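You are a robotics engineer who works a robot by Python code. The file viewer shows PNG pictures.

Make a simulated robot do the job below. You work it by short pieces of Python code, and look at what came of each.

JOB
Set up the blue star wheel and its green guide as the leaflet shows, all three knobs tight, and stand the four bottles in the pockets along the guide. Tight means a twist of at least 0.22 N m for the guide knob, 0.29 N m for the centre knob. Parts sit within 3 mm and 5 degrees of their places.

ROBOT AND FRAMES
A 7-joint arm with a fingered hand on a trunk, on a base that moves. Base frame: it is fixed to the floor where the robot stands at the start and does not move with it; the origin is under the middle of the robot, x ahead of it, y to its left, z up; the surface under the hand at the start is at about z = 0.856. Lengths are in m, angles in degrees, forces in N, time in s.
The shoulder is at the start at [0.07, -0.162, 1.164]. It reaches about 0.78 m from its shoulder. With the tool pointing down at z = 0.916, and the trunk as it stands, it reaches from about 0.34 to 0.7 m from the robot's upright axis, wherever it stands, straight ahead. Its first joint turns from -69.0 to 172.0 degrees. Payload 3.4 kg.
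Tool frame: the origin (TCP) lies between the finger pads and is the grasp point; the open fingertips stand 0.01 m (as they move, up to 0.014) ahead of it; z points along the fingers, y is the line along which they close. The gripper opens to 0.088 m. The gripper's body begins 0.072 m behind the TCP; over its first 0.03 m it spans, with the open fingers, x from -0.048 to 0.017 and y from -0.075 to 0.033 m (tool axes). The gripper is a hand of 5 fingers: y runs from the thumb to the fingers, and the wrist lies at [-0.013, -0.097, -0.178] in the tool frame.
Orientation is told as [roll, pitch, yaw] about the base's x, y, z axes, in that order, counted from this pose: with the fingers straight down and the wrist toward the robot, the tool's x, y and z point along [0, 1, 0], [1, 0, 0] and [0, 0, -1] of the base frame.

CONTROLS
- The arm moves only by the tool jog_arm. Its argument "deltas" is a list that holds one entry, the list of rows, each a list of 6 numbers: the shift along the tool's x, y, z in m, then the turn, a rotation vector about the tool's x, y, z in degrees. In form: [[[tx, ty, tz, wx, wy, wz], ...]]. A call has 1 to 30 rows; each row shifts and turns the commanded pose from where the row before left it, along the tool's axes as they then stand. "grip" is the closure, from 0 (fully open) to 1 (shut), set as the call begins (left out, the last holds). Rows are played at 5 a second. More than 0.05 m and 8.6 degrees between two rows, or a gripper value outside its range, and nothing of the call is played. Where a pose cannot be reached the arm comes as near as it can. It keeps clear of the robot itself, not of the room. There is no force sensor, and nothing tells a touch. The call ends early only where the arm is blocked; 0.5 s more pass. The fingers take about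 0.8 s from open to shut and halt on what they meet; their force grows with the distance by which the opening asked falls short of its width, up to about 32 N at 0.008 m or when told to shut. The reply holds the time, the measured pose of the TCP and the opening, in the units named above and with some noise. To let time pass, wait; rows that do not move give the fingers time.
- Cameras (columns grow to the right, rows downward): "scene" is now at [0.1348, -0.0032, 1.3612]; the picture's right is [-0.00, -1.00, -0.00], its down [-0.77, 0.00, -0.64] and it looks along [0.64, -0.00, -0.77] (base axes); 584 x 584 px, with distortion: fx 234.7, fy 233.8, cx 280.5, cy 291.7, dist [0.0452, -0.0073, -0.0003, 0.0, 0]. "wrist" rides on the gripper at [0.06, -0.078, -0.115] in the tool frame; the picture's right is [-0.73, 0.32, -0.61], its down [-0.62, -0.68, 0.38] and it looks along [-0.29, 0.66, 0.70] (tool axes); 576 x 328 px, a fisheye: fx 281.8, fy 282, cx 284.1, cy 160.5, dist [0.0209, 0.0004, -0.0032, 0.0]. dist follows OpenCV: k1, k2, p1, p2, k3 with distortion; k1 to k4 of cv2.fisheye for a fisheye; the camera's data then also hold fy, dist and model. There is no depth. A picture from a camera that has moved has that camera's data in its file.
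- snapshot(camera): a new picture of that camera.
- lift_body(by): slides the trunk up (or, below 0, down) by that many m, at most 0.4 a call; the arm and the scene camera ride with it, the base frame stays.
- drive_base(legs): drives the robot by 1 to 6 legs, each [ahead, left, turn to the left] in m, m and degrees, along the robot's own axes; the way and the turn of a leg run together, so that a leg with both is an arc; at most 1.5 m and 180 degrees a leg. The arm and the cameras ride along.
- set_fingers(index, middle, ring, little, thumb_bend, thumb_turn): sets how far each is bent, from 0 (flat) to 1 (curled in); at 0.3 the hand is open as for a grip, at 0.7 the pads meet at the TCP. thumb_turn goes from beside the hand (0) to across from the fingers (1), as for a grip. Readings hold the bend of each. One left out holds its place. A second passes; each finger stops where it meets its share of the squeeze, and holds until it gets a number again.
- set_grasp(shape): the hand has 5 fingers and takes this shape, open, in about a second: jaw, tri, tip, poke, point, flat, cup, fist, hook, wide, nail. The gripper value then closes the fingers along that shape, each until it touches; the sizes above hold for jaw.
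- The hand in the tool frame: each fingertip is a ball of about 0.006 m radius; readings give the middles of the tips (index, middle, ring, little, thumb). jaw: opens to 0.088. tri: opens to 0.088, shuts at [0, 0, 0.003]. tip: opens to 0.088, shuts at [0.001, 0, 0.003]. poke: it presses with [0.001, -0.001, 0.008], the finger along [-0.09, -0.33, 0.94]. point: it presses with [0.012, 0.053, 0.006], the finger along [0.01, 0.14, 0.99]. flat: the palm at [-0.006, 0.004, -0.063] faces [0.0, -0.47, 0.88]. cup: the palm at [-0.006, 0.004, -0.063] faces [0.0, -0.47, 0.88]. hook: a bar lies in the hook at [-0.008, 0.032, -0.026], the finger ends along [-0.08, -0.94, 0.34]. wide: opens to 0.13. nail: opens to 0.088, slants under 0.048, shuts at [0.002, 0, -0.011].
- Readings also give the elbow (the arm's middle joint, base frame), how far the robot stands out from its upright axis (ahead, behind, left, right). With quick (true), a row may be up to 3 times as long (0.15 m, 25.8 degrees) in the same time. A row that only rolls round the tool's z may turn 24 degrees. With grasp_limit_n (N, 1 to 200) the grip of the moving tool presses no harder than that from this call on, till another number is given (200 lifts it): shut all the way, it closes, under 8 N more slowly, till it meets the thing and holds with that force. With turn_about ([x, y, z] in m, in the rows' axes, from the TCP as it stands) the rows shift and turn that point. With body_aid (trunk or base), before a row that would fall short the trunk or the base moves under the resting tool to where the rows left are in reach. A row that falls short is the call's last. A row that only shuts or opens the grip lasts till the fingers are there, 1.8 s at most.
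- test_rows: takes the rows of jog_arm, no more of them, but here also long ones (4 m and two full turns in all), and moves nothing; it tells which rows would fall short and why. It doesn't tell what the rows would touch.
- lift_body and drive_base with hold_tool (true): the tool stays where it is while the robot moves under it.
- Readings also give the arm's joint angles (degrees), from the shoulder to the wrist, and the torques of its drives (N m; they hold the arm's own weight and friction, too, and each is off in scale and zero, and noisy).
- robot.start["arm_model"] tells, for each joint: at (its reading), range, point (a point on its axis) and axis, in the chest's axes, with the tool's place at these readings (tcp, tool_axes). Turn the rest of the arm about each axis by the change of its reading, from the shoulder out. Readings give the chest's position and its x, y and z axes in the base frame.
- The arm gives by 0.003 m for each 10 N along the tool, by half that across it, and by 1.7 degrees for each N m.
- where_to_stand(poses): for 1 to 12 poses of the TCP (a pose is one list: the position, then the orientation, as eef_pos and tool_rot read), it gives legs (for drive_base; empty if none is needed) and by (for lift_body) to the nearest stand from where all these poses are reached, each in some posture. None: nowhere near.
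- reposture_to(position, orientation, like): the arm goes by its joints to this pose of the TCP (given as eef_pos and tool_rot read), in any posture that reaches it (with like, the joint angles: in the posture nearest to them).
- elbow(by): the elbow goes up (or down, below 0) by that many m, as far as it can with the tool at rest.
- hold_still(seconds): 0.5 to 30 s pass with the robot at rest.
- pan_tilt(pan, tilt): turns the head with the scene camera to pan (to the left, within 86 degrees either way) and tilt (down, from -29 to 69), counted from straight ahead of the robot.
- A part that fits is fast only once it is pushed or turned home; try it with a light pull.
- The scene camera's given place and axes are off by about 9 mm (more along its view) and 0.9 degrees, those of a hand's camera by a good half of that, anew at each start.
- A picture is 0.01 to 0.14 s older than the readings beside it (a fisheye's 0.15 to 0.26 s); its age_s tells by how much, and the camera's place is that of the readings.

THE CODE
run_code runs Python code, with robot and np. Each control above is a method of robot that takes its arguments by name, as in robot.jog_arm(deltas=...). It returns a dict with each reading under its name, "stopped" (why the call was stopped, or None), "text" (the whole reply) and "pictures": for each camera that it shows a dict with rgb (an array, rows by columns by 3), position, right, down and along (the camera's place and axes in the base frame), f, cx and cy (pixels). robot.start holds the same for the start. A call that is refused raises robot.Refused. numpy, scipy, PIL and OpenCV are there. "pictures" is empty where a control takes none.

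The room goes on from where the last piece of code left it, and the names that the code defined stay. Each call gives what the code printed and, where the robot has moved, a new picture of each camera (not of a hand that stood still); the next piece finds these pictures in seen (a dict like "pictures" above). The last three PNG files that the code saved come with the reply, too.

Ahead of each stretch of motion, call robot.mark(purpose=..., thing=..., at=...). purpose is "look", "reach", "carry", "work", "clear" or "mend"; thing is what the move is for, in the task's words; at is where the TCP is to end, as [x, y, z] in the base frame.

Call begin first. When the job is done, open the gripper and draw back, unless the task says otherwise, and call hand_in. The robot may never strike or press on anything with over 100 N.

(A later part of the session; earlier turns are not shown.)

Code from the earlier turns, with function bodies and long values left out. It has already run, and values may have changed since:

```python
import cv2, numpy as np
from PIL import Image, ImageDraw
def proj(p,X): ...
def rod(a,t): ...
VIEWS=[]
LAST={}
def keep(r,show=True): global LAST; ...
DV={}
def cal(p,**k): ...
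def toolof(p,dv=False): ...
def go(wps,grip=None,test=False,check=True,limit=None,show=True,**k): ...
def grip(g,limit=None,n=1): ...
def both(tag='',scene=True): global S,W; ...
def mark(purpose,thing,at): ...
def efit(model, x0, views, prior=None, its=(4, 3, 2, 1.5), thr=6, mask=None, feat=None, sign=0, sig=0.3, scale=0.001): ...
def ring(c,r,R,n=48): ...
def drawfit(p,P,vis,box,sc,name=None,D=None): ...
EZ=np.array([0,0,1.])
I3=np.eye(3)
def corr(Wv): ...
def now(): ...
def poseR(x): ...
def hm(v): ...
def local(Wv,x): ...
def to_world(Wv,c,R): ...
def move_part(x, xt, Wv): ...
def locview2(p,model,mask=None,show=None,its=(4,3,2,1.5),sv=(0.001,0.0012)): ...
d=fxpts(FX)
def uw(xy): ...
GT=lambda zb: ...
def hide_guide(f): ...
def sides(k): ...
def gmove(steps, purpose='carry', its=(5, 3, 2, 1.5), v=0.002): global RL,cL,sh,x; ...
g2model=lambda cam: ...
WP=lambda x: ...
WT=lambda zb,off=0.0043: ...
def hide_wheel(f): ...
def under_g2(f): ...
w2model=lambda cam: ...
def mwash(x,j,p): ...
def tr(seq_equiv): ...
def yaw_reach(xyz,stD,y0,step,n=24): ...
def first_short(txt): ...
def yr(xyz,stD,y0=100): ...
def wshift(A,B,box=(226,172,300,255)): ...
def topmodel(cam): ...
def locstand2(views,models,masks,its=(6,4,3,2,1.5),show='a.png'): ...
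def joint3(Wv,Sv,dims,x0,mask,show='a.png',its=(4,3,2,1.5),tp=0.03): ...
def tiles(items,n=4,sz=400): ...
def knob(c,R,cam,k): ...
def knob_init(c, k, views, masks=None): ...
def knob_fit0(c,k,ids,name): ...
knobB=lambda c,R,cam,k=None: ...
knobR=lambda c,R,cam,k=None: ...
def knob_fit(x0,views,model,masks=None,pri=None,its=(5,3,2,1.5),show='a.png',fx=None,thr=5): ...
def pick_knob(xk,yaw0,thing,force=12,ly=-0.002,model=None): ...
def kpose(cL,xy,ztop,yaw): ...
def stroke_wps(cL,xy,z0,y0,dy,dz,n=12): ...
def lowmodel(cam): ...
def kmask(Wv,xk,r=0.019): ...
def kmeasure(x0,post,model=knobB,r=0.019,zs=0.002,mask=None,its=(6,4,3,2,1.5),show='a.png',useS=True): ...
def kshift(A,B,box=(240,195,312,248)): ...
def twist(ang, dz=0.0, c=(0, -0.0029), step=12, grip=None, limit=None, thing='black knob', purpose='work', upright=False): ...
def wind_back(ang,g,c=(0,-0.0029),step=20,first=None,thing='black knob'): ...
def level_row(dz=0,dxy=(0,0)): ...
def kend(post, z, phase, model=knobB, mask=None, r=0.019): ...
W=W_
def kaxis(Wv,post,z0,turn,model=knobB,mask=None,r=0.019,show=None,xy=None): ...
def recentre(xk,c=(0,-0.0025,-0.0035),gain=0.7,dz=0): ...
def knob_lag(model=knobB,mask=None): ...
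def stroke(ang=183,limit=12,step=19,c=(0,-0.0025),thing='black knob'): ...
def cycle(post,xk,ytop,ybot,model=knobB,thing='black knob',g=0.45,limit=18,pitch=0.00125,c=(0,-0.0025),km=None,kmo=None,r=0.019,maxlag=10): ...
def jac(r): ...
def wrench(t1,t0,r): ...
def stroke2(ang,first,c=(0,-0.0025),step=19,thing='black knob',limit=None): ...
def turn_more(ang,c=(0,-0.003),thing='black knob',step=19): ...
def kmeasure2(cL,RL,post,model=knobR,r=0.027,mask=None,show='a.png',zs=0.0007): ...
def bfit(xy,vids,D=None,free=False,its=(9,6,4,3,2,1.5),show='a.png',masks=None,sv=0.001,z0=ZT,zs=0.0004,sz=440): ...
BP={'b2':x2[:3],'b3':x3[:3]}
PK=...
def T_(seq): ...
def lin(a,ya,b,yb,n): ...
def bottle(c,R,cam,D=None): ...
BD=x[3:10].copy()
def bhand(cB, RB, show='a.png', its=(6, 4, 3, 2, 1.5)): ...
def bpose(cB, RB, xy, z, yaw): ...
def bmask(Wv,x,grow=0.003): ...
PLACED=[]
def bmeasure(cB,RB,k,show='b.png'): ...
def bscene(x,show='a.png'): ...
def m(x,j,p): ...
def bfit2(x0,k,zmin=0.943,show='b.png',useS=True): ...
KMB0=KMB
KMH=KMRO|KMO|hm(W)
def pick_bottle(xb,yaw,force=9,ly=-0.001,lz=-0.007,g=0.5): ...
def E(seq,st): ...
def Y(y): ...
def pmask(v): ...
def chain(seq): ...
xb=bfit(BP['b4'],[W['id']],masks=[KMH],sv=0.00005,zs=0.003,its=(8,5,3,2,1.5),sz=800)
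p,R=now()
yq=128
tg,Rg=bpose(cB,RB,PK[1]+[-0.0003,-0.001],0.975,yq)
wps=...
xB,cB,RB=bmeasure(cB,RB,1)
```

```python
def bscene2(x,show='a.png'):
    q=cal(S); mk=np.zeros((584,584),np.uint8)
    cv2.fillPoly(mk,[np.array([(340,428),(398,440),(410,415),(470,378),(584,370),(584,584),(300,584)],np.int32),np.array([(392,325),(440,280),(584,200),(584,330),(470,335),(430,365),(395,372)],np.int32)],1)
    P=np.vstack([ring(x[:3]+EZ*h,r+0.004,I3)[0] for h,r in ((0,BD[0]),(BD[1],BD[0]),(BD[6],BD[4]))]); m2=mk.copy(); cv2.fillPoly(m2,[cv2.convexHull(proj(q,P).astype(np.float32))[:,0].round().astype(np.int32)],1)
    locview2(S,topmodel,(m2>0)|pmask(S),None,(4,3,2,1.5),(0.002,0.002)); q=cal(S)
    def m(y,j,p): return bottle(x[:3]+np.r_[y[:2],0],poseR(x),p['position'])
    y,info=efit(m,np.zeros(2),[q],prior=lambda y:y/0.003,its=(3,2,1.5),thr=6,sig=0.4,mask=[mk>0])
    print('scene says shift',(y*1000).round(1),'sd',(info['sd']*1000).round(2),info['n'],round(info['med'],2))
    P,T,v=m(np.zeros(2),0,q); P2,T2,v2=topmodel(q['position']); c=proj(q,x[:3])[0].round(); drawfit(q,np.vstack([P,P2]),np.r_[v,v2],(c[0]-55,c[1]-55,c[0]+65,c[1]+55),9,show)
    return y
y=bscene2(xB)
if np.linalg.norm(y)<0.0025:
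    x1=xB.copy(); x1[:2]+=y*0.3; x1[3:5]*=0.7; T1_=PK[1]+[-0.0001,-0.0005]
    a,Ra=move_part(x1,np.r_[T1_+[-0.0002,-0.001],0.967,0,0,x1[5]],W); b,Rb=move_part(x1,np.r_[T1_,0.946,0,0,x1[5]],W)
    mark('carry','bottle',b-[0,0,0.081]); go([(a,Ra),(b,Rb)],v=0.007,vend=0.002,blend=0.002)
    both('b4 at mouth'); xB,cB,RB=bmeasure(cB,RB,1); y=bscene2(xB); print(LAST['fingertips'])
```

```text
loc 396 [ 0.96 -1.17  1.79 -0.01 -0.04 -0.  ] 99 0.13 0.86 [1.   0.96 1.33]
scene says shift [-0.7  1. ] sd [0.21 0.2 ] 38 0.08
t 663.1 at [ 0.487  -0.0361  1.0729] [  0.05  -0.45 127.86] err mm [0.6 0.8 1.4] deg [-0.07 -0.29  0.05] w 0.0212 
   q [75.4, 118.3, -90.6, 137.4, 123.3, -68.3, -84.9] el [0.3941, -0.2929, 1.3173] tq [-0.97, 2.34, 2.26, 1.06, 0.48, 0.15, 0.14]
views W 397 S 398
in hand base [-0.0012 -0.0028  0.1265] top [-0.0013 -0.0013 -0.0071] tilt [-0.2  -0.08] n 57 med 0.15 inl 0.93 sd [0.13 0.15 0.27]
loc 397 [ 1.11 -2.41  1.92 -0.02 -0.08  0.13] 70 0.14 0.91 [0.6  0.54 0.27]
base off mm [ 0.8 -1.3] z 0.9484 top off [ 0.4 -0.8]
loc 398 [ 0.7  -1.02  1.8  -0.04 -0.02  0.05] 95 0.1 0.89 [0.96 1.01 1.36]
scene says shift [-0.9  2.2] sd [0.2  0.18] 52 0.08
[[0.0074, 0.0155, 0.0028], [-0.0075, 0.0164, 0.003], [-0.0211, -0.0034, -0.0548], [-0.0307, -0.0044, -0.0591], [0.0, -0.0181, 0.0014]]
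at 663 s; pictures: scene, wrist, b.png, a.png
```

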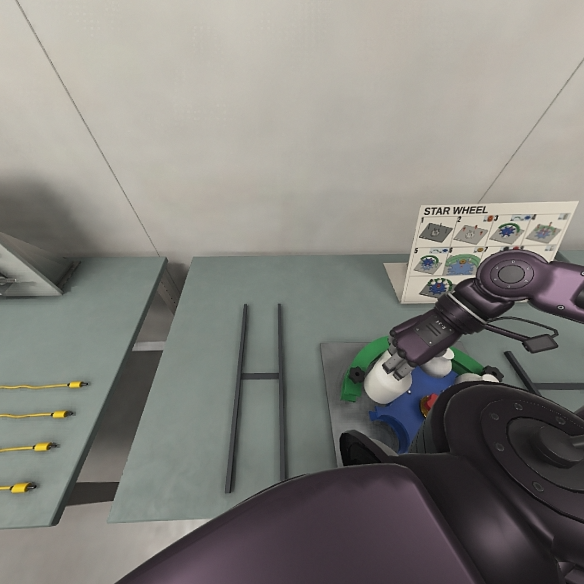

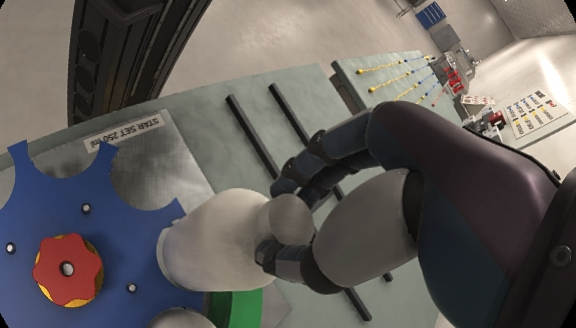

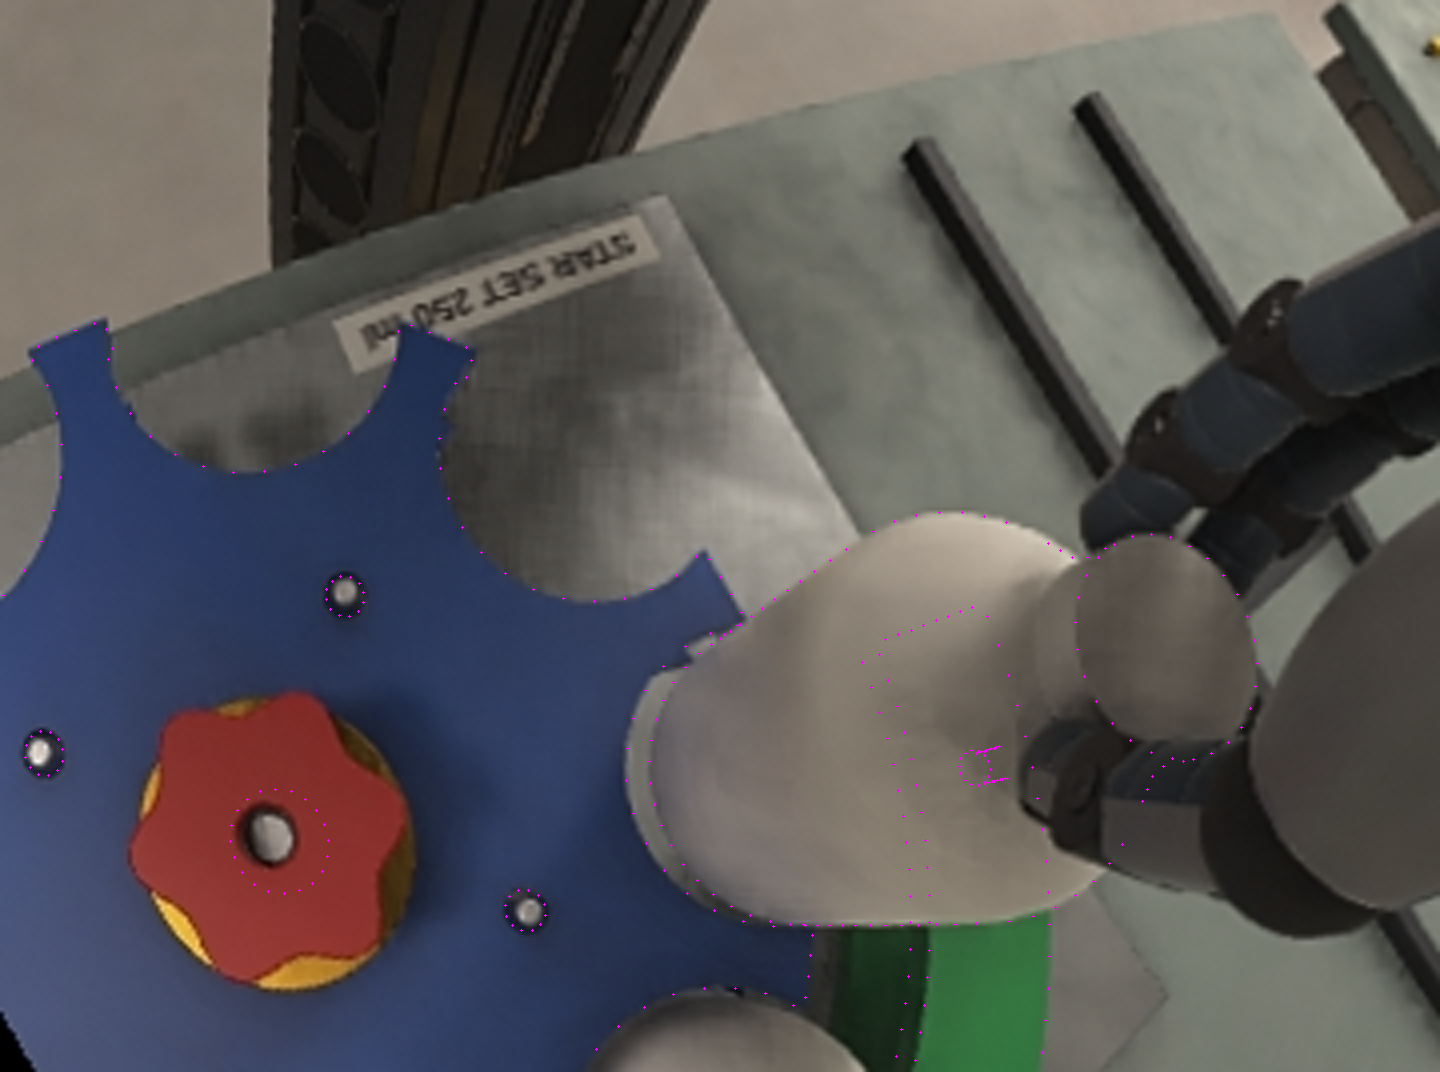

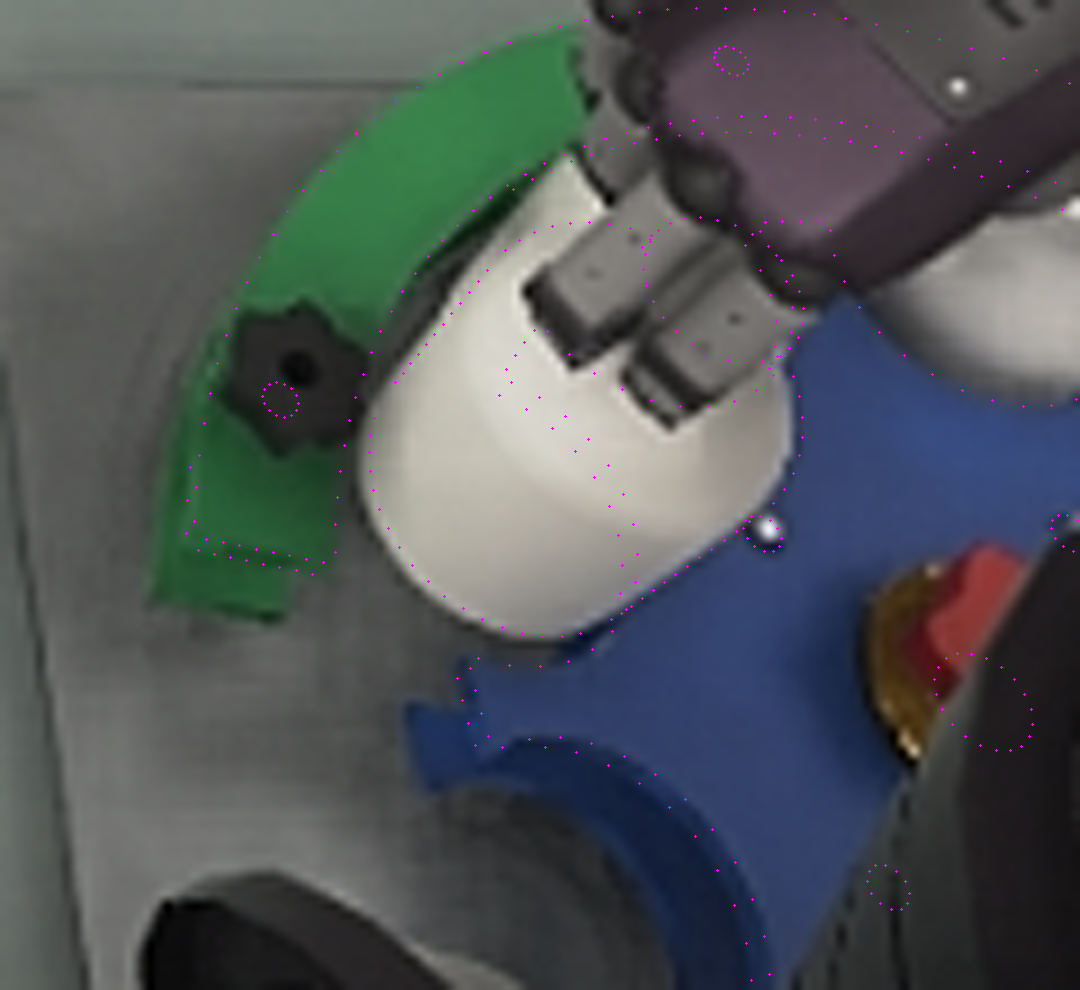

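```python
x1=xB.copy(); x1[:2]=PK[1]+[0.0005,-0.0006]; x1[2]=0.9472; x1[3:5]*=0.5; T1_=PK[1]+[0,-0.0003]
a,Ra=move_part(x1,np.r_[T1_,0.943,0,0,x1[5]],W); b,Rb=move_part(x1,np.r_[T1_,0.875,0,0,x1[5]],W)
mark('carry','bottle',b-[0,0,0.01]); go([(a,Ra),(b,Rb)],v=0.009,vend=0.003,blend=0.001)
both('b4 lower'); xB,cB,RB=bfit2(to_world(W,cB,RB),1,useS=False); print(LAST['fingertips'])
```

```text
t 665.6 at [ 0.4854 -0.0362  1.0005] [  0.06  -0.39 127.79] err mm [-1.2 -0.2 -0.3] deg [-0.17 -0.11 -0.07] w 0.0219 
   q [70.9, 112.1, -104.7, 133.3, 115.1, -54.5, -91.1] el [0.4212, -0.2863, 1.3087] tq [-0.08, 3.95, 2.09, 1.87, 0.5, 0.0, 0.1]
views W 399 S 400
base off [-0.5  0.9] z 0.8730 top off [-0.9  0.8] tilt [ 0.04 -0.18] top in hand [-0.0015 -0.001  -0.0066] n 20 med 0.10 sd [0.55 0.77 0.38]
[[0.0074, 0.0155, 0.0028], [-0.0075, 0.0164, 0.003], [-0.0211, -0.0034, -0.0548], [-0.0307, -0.0044, -0.0591], [-0.0002, -0.0188, 0.0014]]
at 666 s; pictures: scene, wrist, b.png
```

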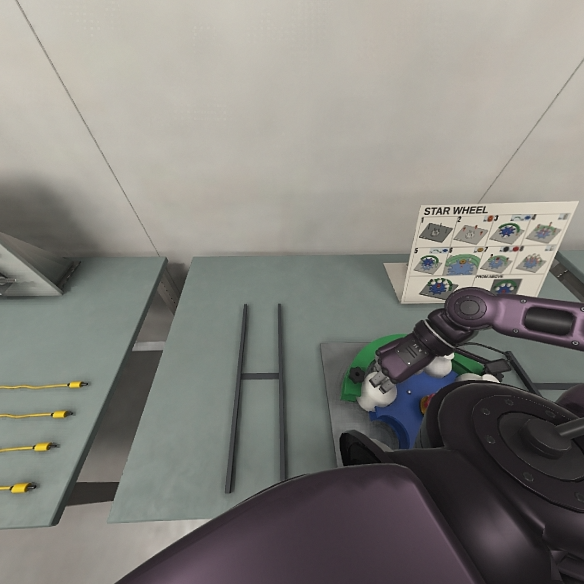

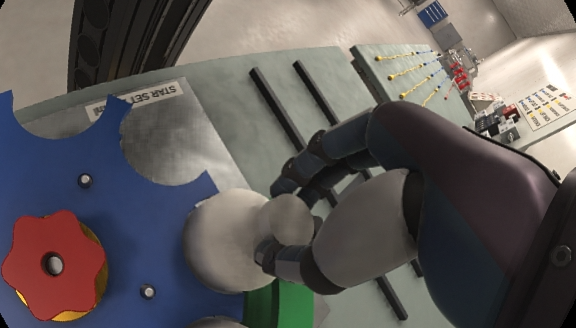

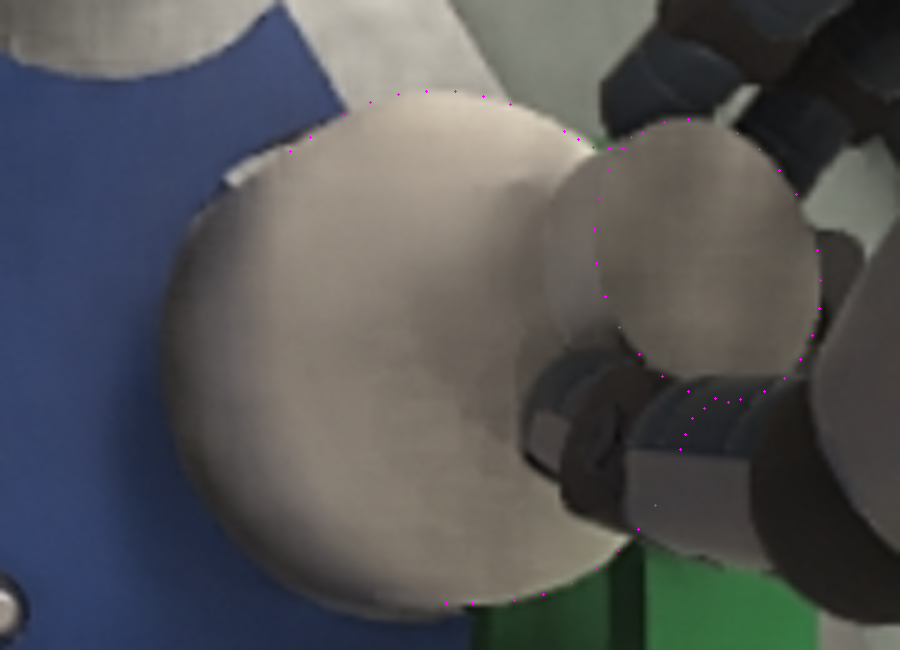

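```python
p,R=now(); tg=p+[0.0003,-0.0004,0.8648-xB[2]]
mark('carry','bottle',tg); go([(tg,R)],v=0.005,vend=0.003)
print(LAST['fingertips'])
mark('clear','bottle',tg); grip(0.35)
both('b4 set')
KMB=KMH; xB,c_,R_=bfit2(np.r_[PK[1],0.865,0,0,0],1,useS=False); KMB=KMB0
```

```text
t 666.6 at [ 0.4863 -0.0379  0.9929] [  0.01  -0.46 127.83] err mm [ 0.6 -1.3  0.6] deg [0.09 0.01 0.04] w 0.0219 
   q [70.5, 111.3, -106.2, 132.3, 114.9, -53.2, -92.3] el [0.4293, -0.2828, 1.3094] tq [-0.34, 3.19, 1.94, 1.57, 0.44, 0.05, 0.1]
[[0.0074, 0.0155, 0.0028], [-0.0075, 0.0164, 0.003], [-0.0211, -0.0034, -0.0548], [-0.0307, -0.0044, -0.0591], [-0.0002, -0.0188, 0.0014]]
grip 0.35 w 0.0563 tips [[0.0072, 0.0342, 0.003], [-0.0079, 0.034, 0.0034], [-0.0217, -0.0052, -0.047], [-0.0312, -0.0067, -0.0519], [-0.0002, -0.0358, 0.0018]] bend [0.44, 0.44, 0.96, 0.97, 0.45, 0.99] None
views W 401 S 402
base off [ 1.3 -2.5] z 0.8683 top off [-1.5 -5.1] tilt [ 1.13 -1.21] top in hand [ 0.0021 -0.0038 -0.0098] n 24 med 0.37 sd [0.52 1.08 0.66]
at 668 s; pictures: scene, wrist, b.png
```

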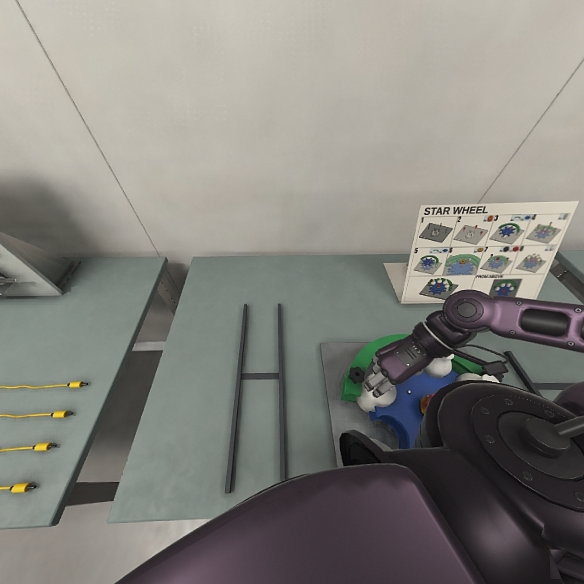

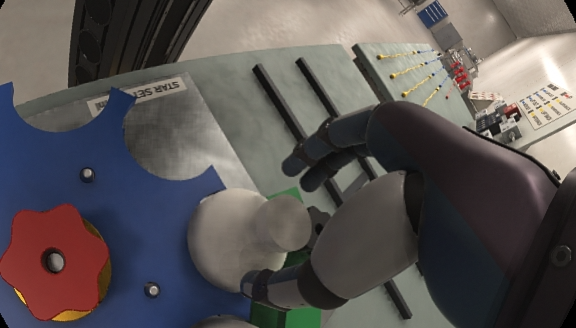

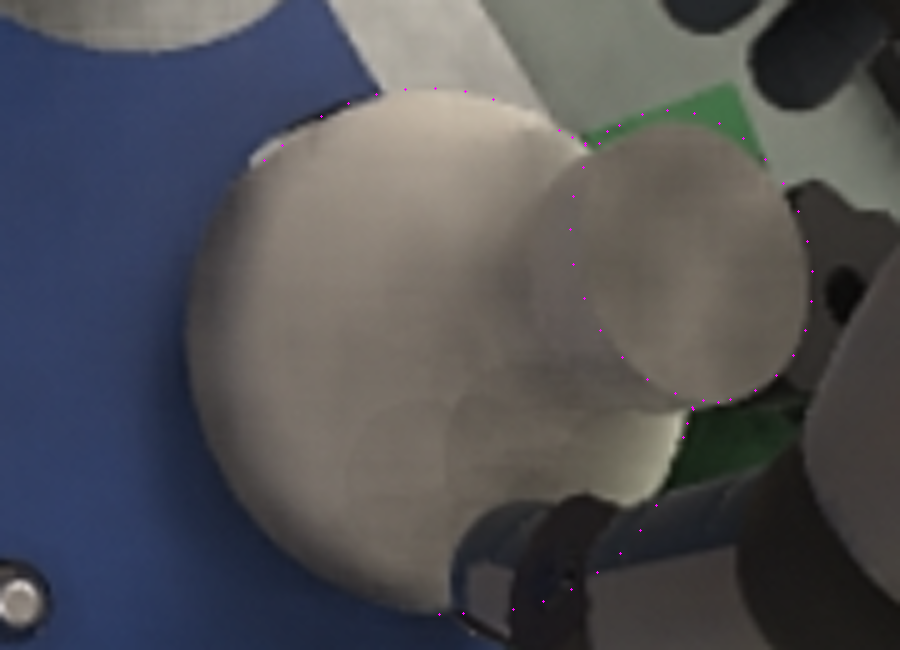

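```python
def bstand(v,k,mask,its=(2.5,2,1.5)):
    q=cal(v)
    def m(x,j,p):
        P,T,vv=bottle(x,I3,p['position']); return P,T,vv&(P[:,2]>0.945)
    x,info=efit(m,np.r_[PK[k],0.8655],[q],prior=lambda x:(x-np.r_[PK[k],0.8655])/0.004,its=its,thr=4,mask=[mask],sig=0.4)
    print(k,'off mm',((x[:2]-PK[k])*1000).round(1),'base z %.4f'%x[2],'n',info['n'],'med %.2f'%info['med'],'sd',(info['sd']*1000).round(2)); return x,m(x,0,q)
x,(P,T,v)=bstand(W,1,KMH); drawfit(cal(W),P,v,(150,170,330,300),5,'b.png')
PLACED.append(np.r_[PK[1],0.865])
t0,R0_=toolof(W,True); q0=cal(W); p,R=now(); NOW0=now()
pts=np.vstack([np.r_[PK[k],z] for k in PK for z in (0.95,0.999)]+[np.r_[d['pL'],0.965],np.r_[d['pR'],0.965],np.r_[d['hub'],0.973]])
mk=cv2.dilate((KMH|hm(W)).astype(np.uint8),np.ones((15,15),np.uint8))>0
out=[]
for x_ in np.arange(0.52,0.75,0.04):
  for y_ in np.arange(-0.32,0.05,0.04):
    for z_ in (1.12,1.16,1.2):
      for yw in (70,90,110,128):
        tt=np.array([x_,y_,z_]); Rr=Y(yw); Pl=(pts-tt)@Rr; uv=proj(q0,Pl@R0_.T+t0).round().astype(int)
        ok=(uv[:,0]>15)&(uv[:,0]<560)&(uv[:,1]>12)&(uv[:,1]<315); ok[ok]&=~mk[uv[ok,1],uv[ok,0]]
        if ok.all(): out.append((round(float(np.linalg.norm(tt-p)+abs(yw-128)*0.002),3),tt.round(2).tolist(),yw))
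out.sort(); print(len(out))
for o in out[:10]:
    tt=np.array(o[1]); print(o,T_([(p+[0,0,0.05],R)]+lin(p+[0,0,0.05],128,tt,o[2],4)))
```

```text
1 off mm [-0.7 -2.1] base z 0.8649 n 21 med 0.25 sd [0.07 0.44 0.45]
205
(0.189, [0.6, -0.12, 1.12], 128) every row is in reach
(0.2, [0.56, -0.12, 1.16], 128) every row is in reach
(0.21, [0.6, -0.16, 1.12], 128) every row is in reach
(0.218, [0.6, -0.12, 1.16], 128) every row is in reach
(0.234, [0.56, -0.12, 1.2], 128) every row is in reach
(0.234, [0.64, -0.16, 1.12], 128) every row is in reach
(0.236, [0.6, -0.16, 1.16], 128) every row is in reach
(0.241, [0.64, -0.12, 1.16], 128) every row is in reach
(0.246, [0.6, -0.16, 1.12], 110) every row is in reach
(0.25, [0.6, -0.12, 1.2], 128) would fall short: row 5 (row 5: joint 5, 6 at its end (1 is at the shoulder); short by 0.01 m and 0.0 degrees;
at 668 s; pictures: scene, wrist, b.png
```

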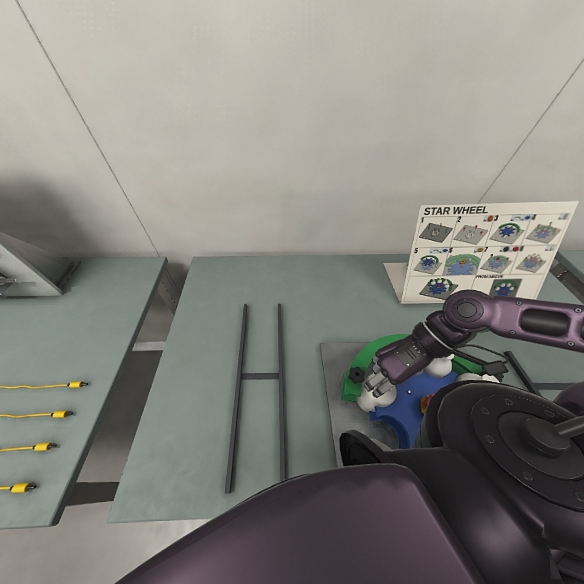

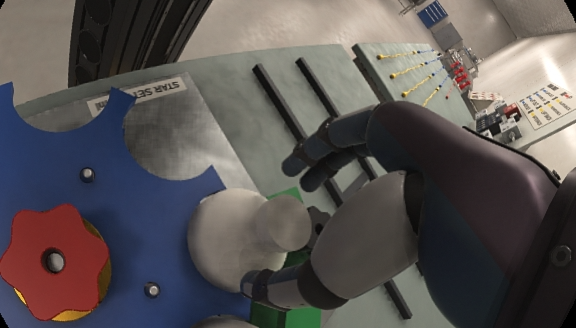

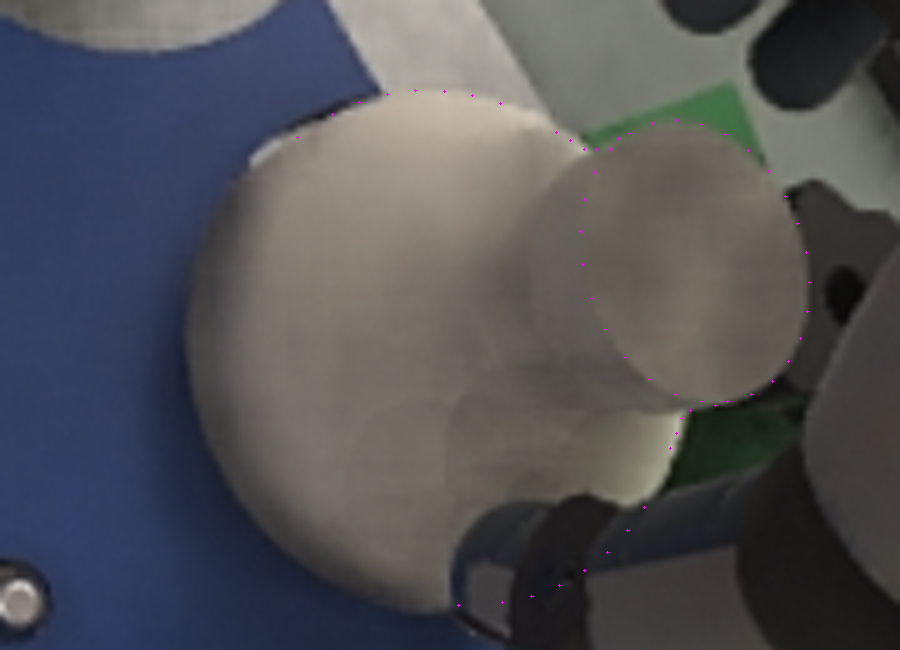

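```python
p,R=now(); tg=np.array([0.61,-0.15,1.16]); wps=[(p+[0,0,0.06],R),(tg,Y(126))]
go(wps,test=True)
mark('clear','star wheel and bottles',tg); go(wps,grip=0.0,v=0.035,vend=0.005)
keep(robot.hold_still(seconds=1.0),False)
both('final')
Image.fromarray(W['rgb'][60:328,0:340]).resize((1700,1340),Image.LANCZOS).save('a.png')
Image.fromarray(S['rgb'][300:470,300:540]).resize((1440,1020),Image.LANCZOS).save('b.png')
```

```text
9 rows: every row is in reach
t 670.8 at [ 0.6105 -0.1481  1.1579] [  0.13  -0.3  126.29] err mm [ 0.5  1.9 -2.1] deg [0.17 0.28 0.29] w 0.0868 
   q [14.1, 128.9, -54.4, 96.0, 162.7, -80.9, -132.6] el [0.4472, -0.2181, 1.4588] tq [2.18, 12.12, 1.83, -2.37, 0.33, -0.33, 0.11]
views W 403 S 404
at 672 s; pictures: scene, wrist, a.png, b.png
```

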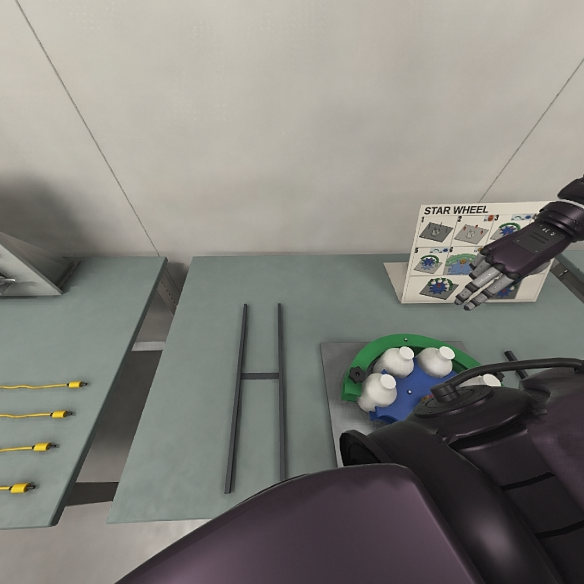

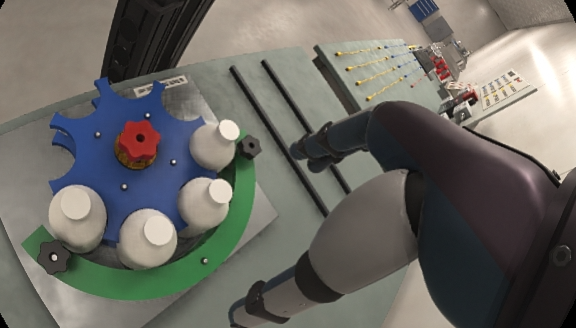

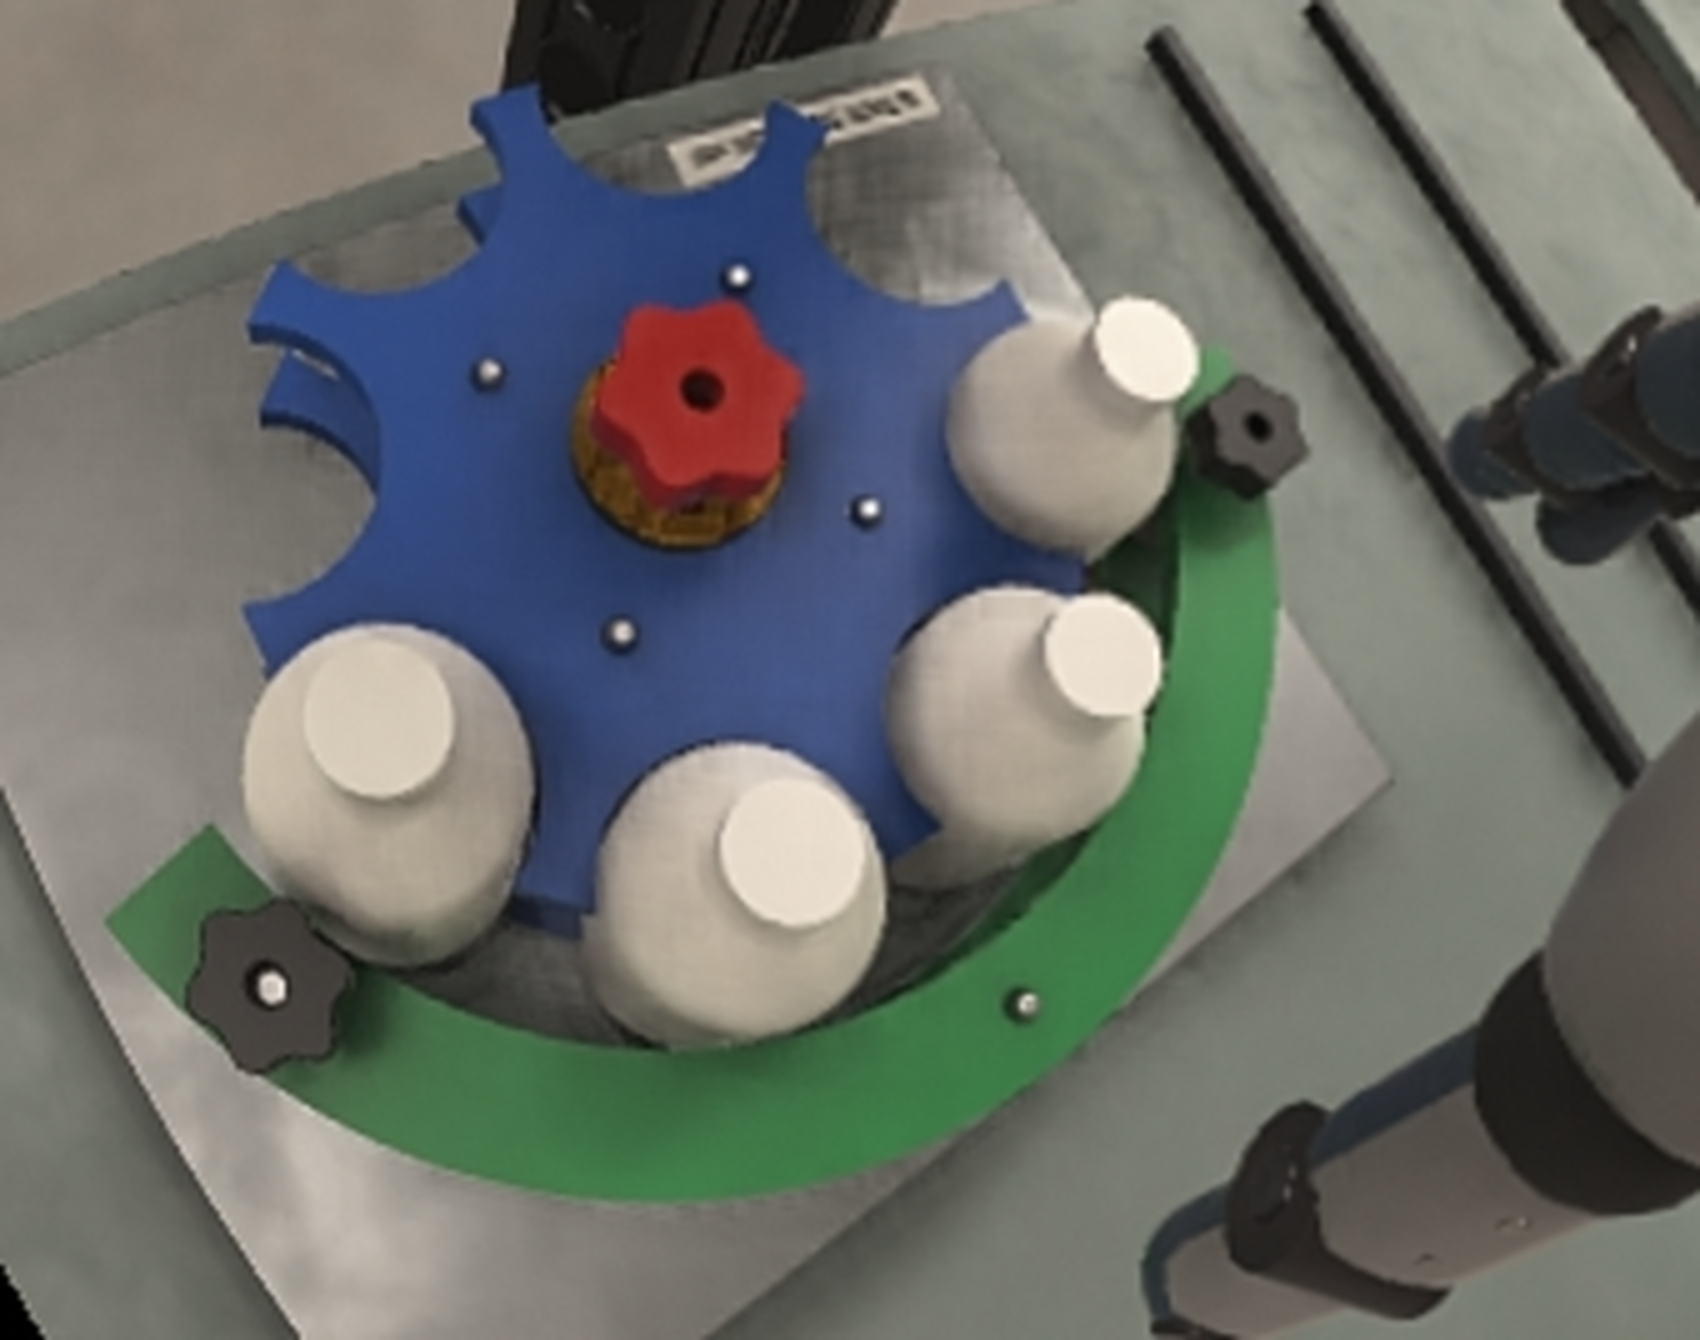

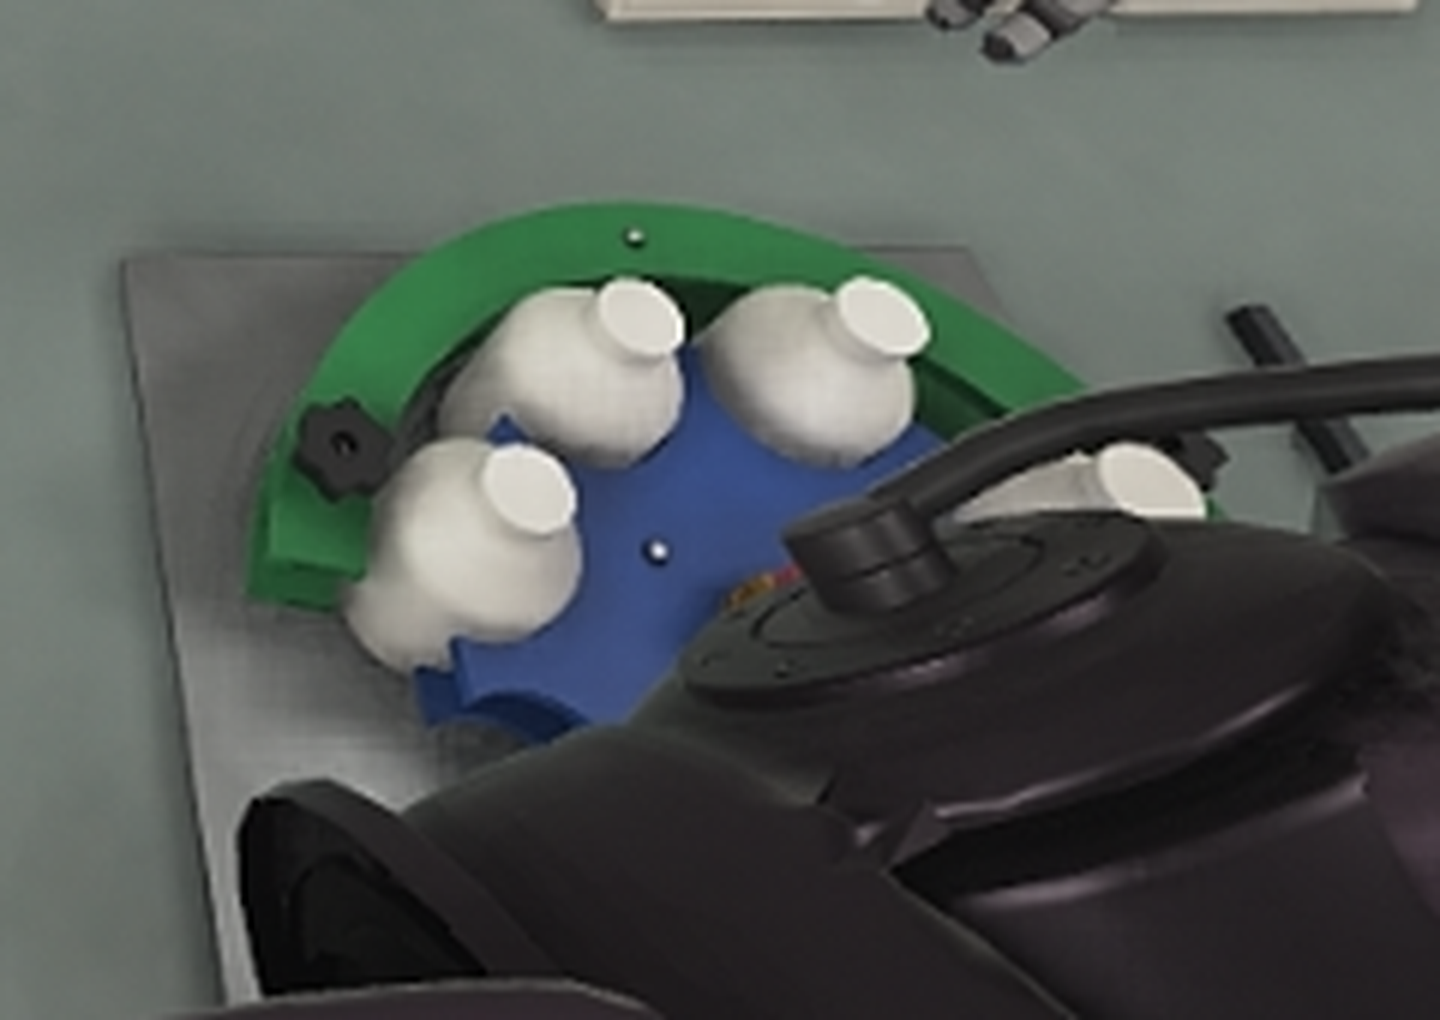

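```python
DV[W['id']]=np.zeros(6)
km=pmask(W)|kmask(W,np.r_[d['hub'],0.973,0,0,0],0.03)|kmask(W,np.r_[d['pL'],0.965,0,0,0])|kmask(W,np.r_[d['pR'],0.965,0,0,0])
locview2(W,topmodel,km,None,(6,4,3,2,1.5),(0.002,0.002))
q=cal(W); AP=[];AV=[]
for k in PK:
    x,(P,T,v)=bstand(W,k,hm(W),its=(3,2,1.5)); AP.append(P);AV.append(v)
def kturn(v,post,z,model):
    q=cal(v); best=None
    for ph in range(0,60,10):
        def m(x,j,p): return model(np.r_[d[post]+x[2:4],x[0]],rod([0,0,1],x[1]),p['position'])
        x,info=efit(m,np.r_[z,np.radians(ph),0,0],[q],prior=lambda x:np.r_[(x[0]-z)/0.002,x[2:4]/0.0007],its=(2.5,2,1.5),thr=4,sig=0.4)
        sc=info['n']*info['inl']/(0.2+info['med'])
        if best is None or sc>best[0]: best=(sc,x,m(x,0,q))
    print(v['id'],post,'top z %.4f turn %.1f'%(best[1][0],np.degrees(best[1][1])%60)); return best[2]
for post,z,mo in (('pL',0.965,knobB),('pR',0.965,knobB),('hub',0.973,knobR)):
    P,T,v=kturn(W,post,z,mo); AP.append(P);AV.append(v)
kturn(VIEWS[293],'pL',0.965,knobB); kturn(VIEWS[359],'pL',0.965,knobB)
drawfit(q,np.vstack(AP),np.concatenate(AV),(0,60,300,328),5,'a.png')
Image.fromarray(VIEWS[361]['rgb'][0:240,80:460]).resize((1520,960),Image.LANCZOS).save('b.png')
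```

```text
loc 403 [ 1.01 -1.1   1.8  -0.06 -0.26  0.04] 183 0.13 0.96 [0.69 0.62 0.38]
1 off mm [ 0.3 -2.6] base z 0.8660 n 42 med 0.19 sd [0.64 1.1  1.46]
2 off mm [ 0.  -0.2] base z 0.8649 n 46 med 0.17 sd [0.25 0.79 1.27]
3 off mm [ 0.4 -1.5] base z 0.8652 n 44 med 0.09 sd [0.14 0.3  1.01]
4 off mm [-0.9 -0.2] base z 0.8647 n 56 med 0.11 sd [0.27 0.08 0.9 ]
403 pL top z 0.9659 turn 50.4
403 pR top z 0.9647 turn 26.9
403 hub top z 0.9736 turn 26.3
293 pL top z 0.9649 turn 51.4
359 pL top z 0.9655 turn 50.8
at 672 s; pictures: a.png, b.png
```

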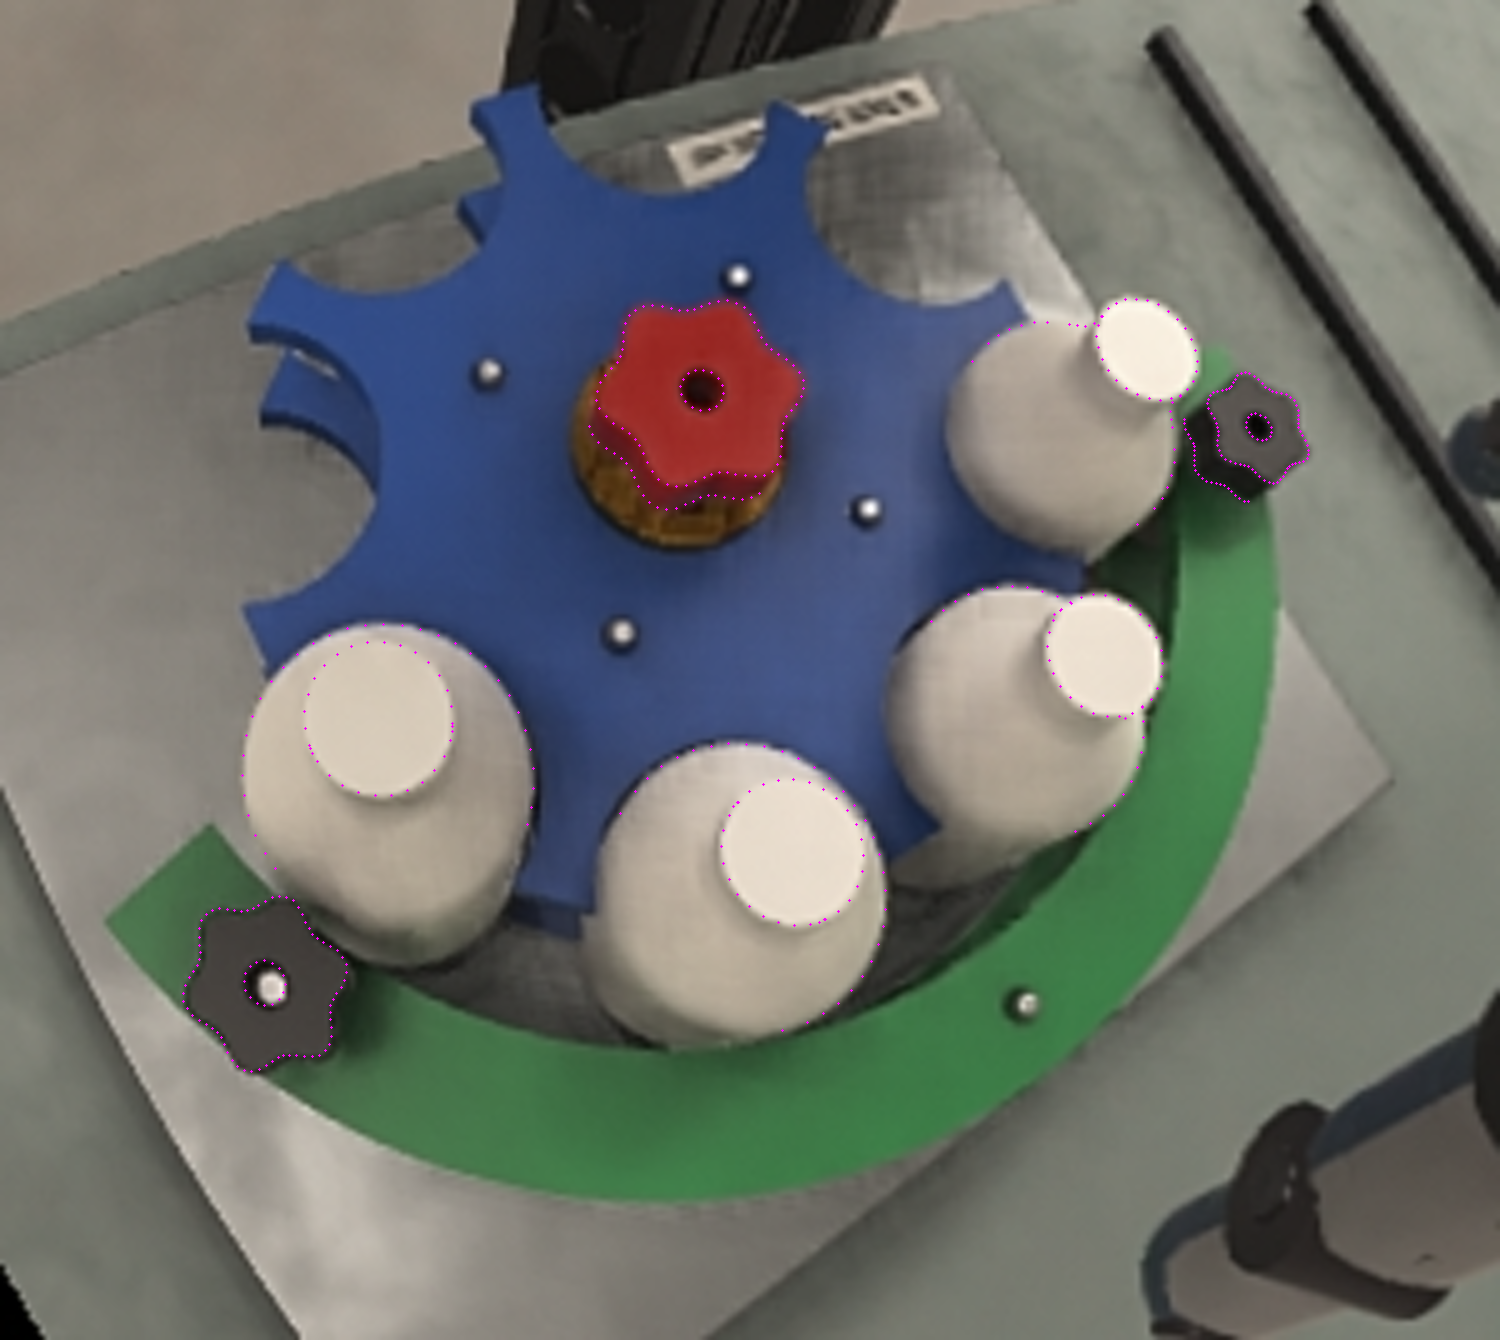

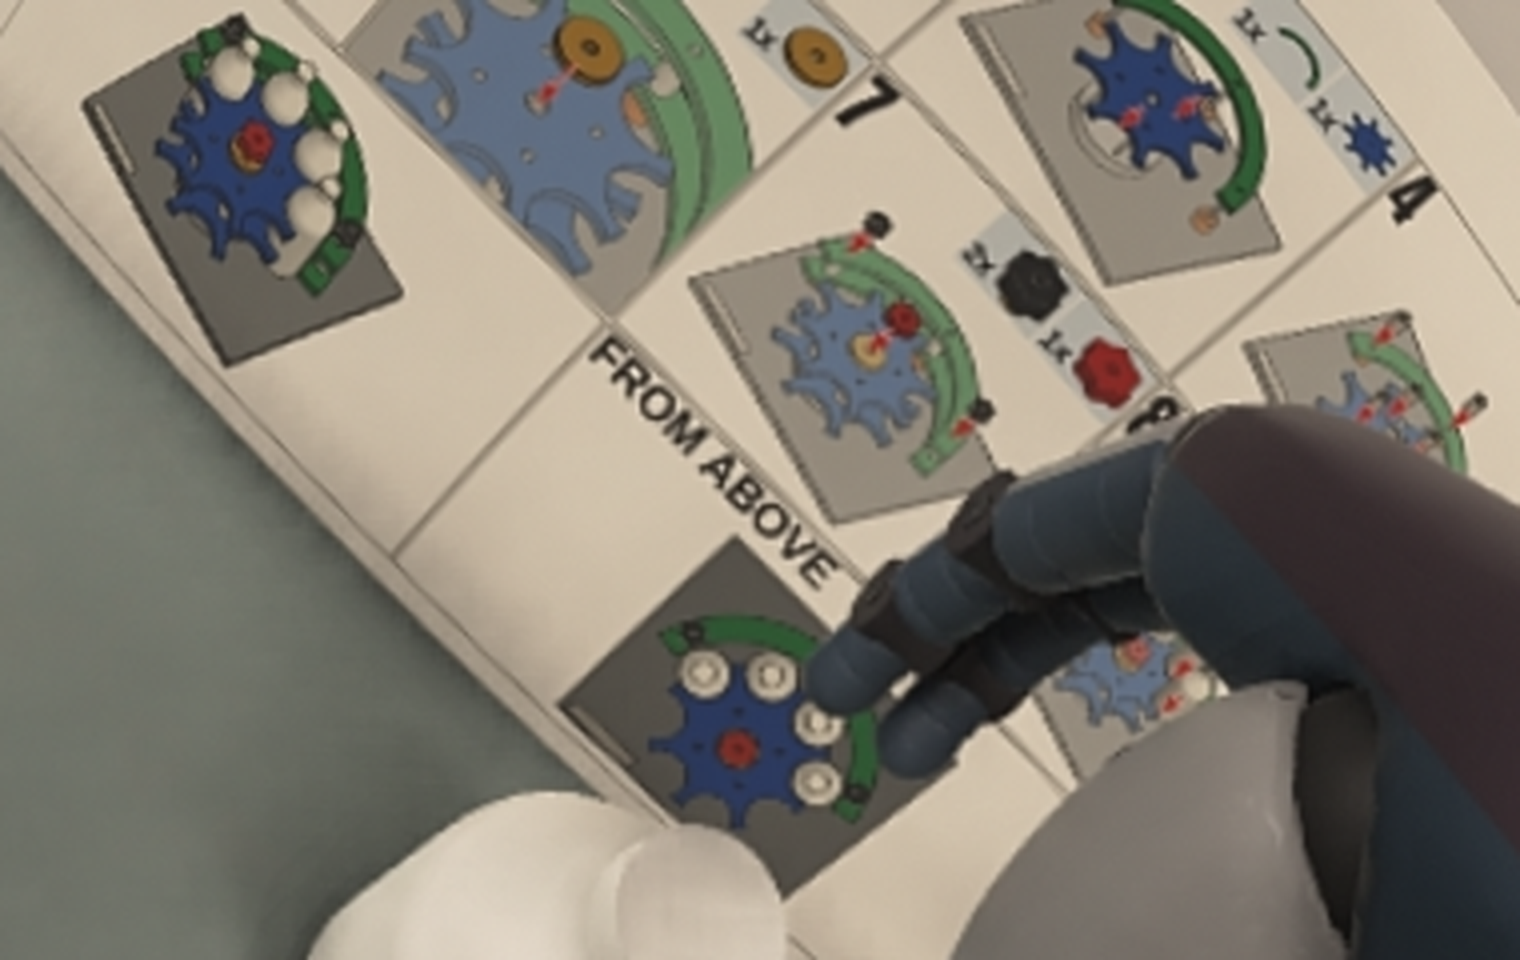

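Request:
hand_in()

```text
Handed in.
```

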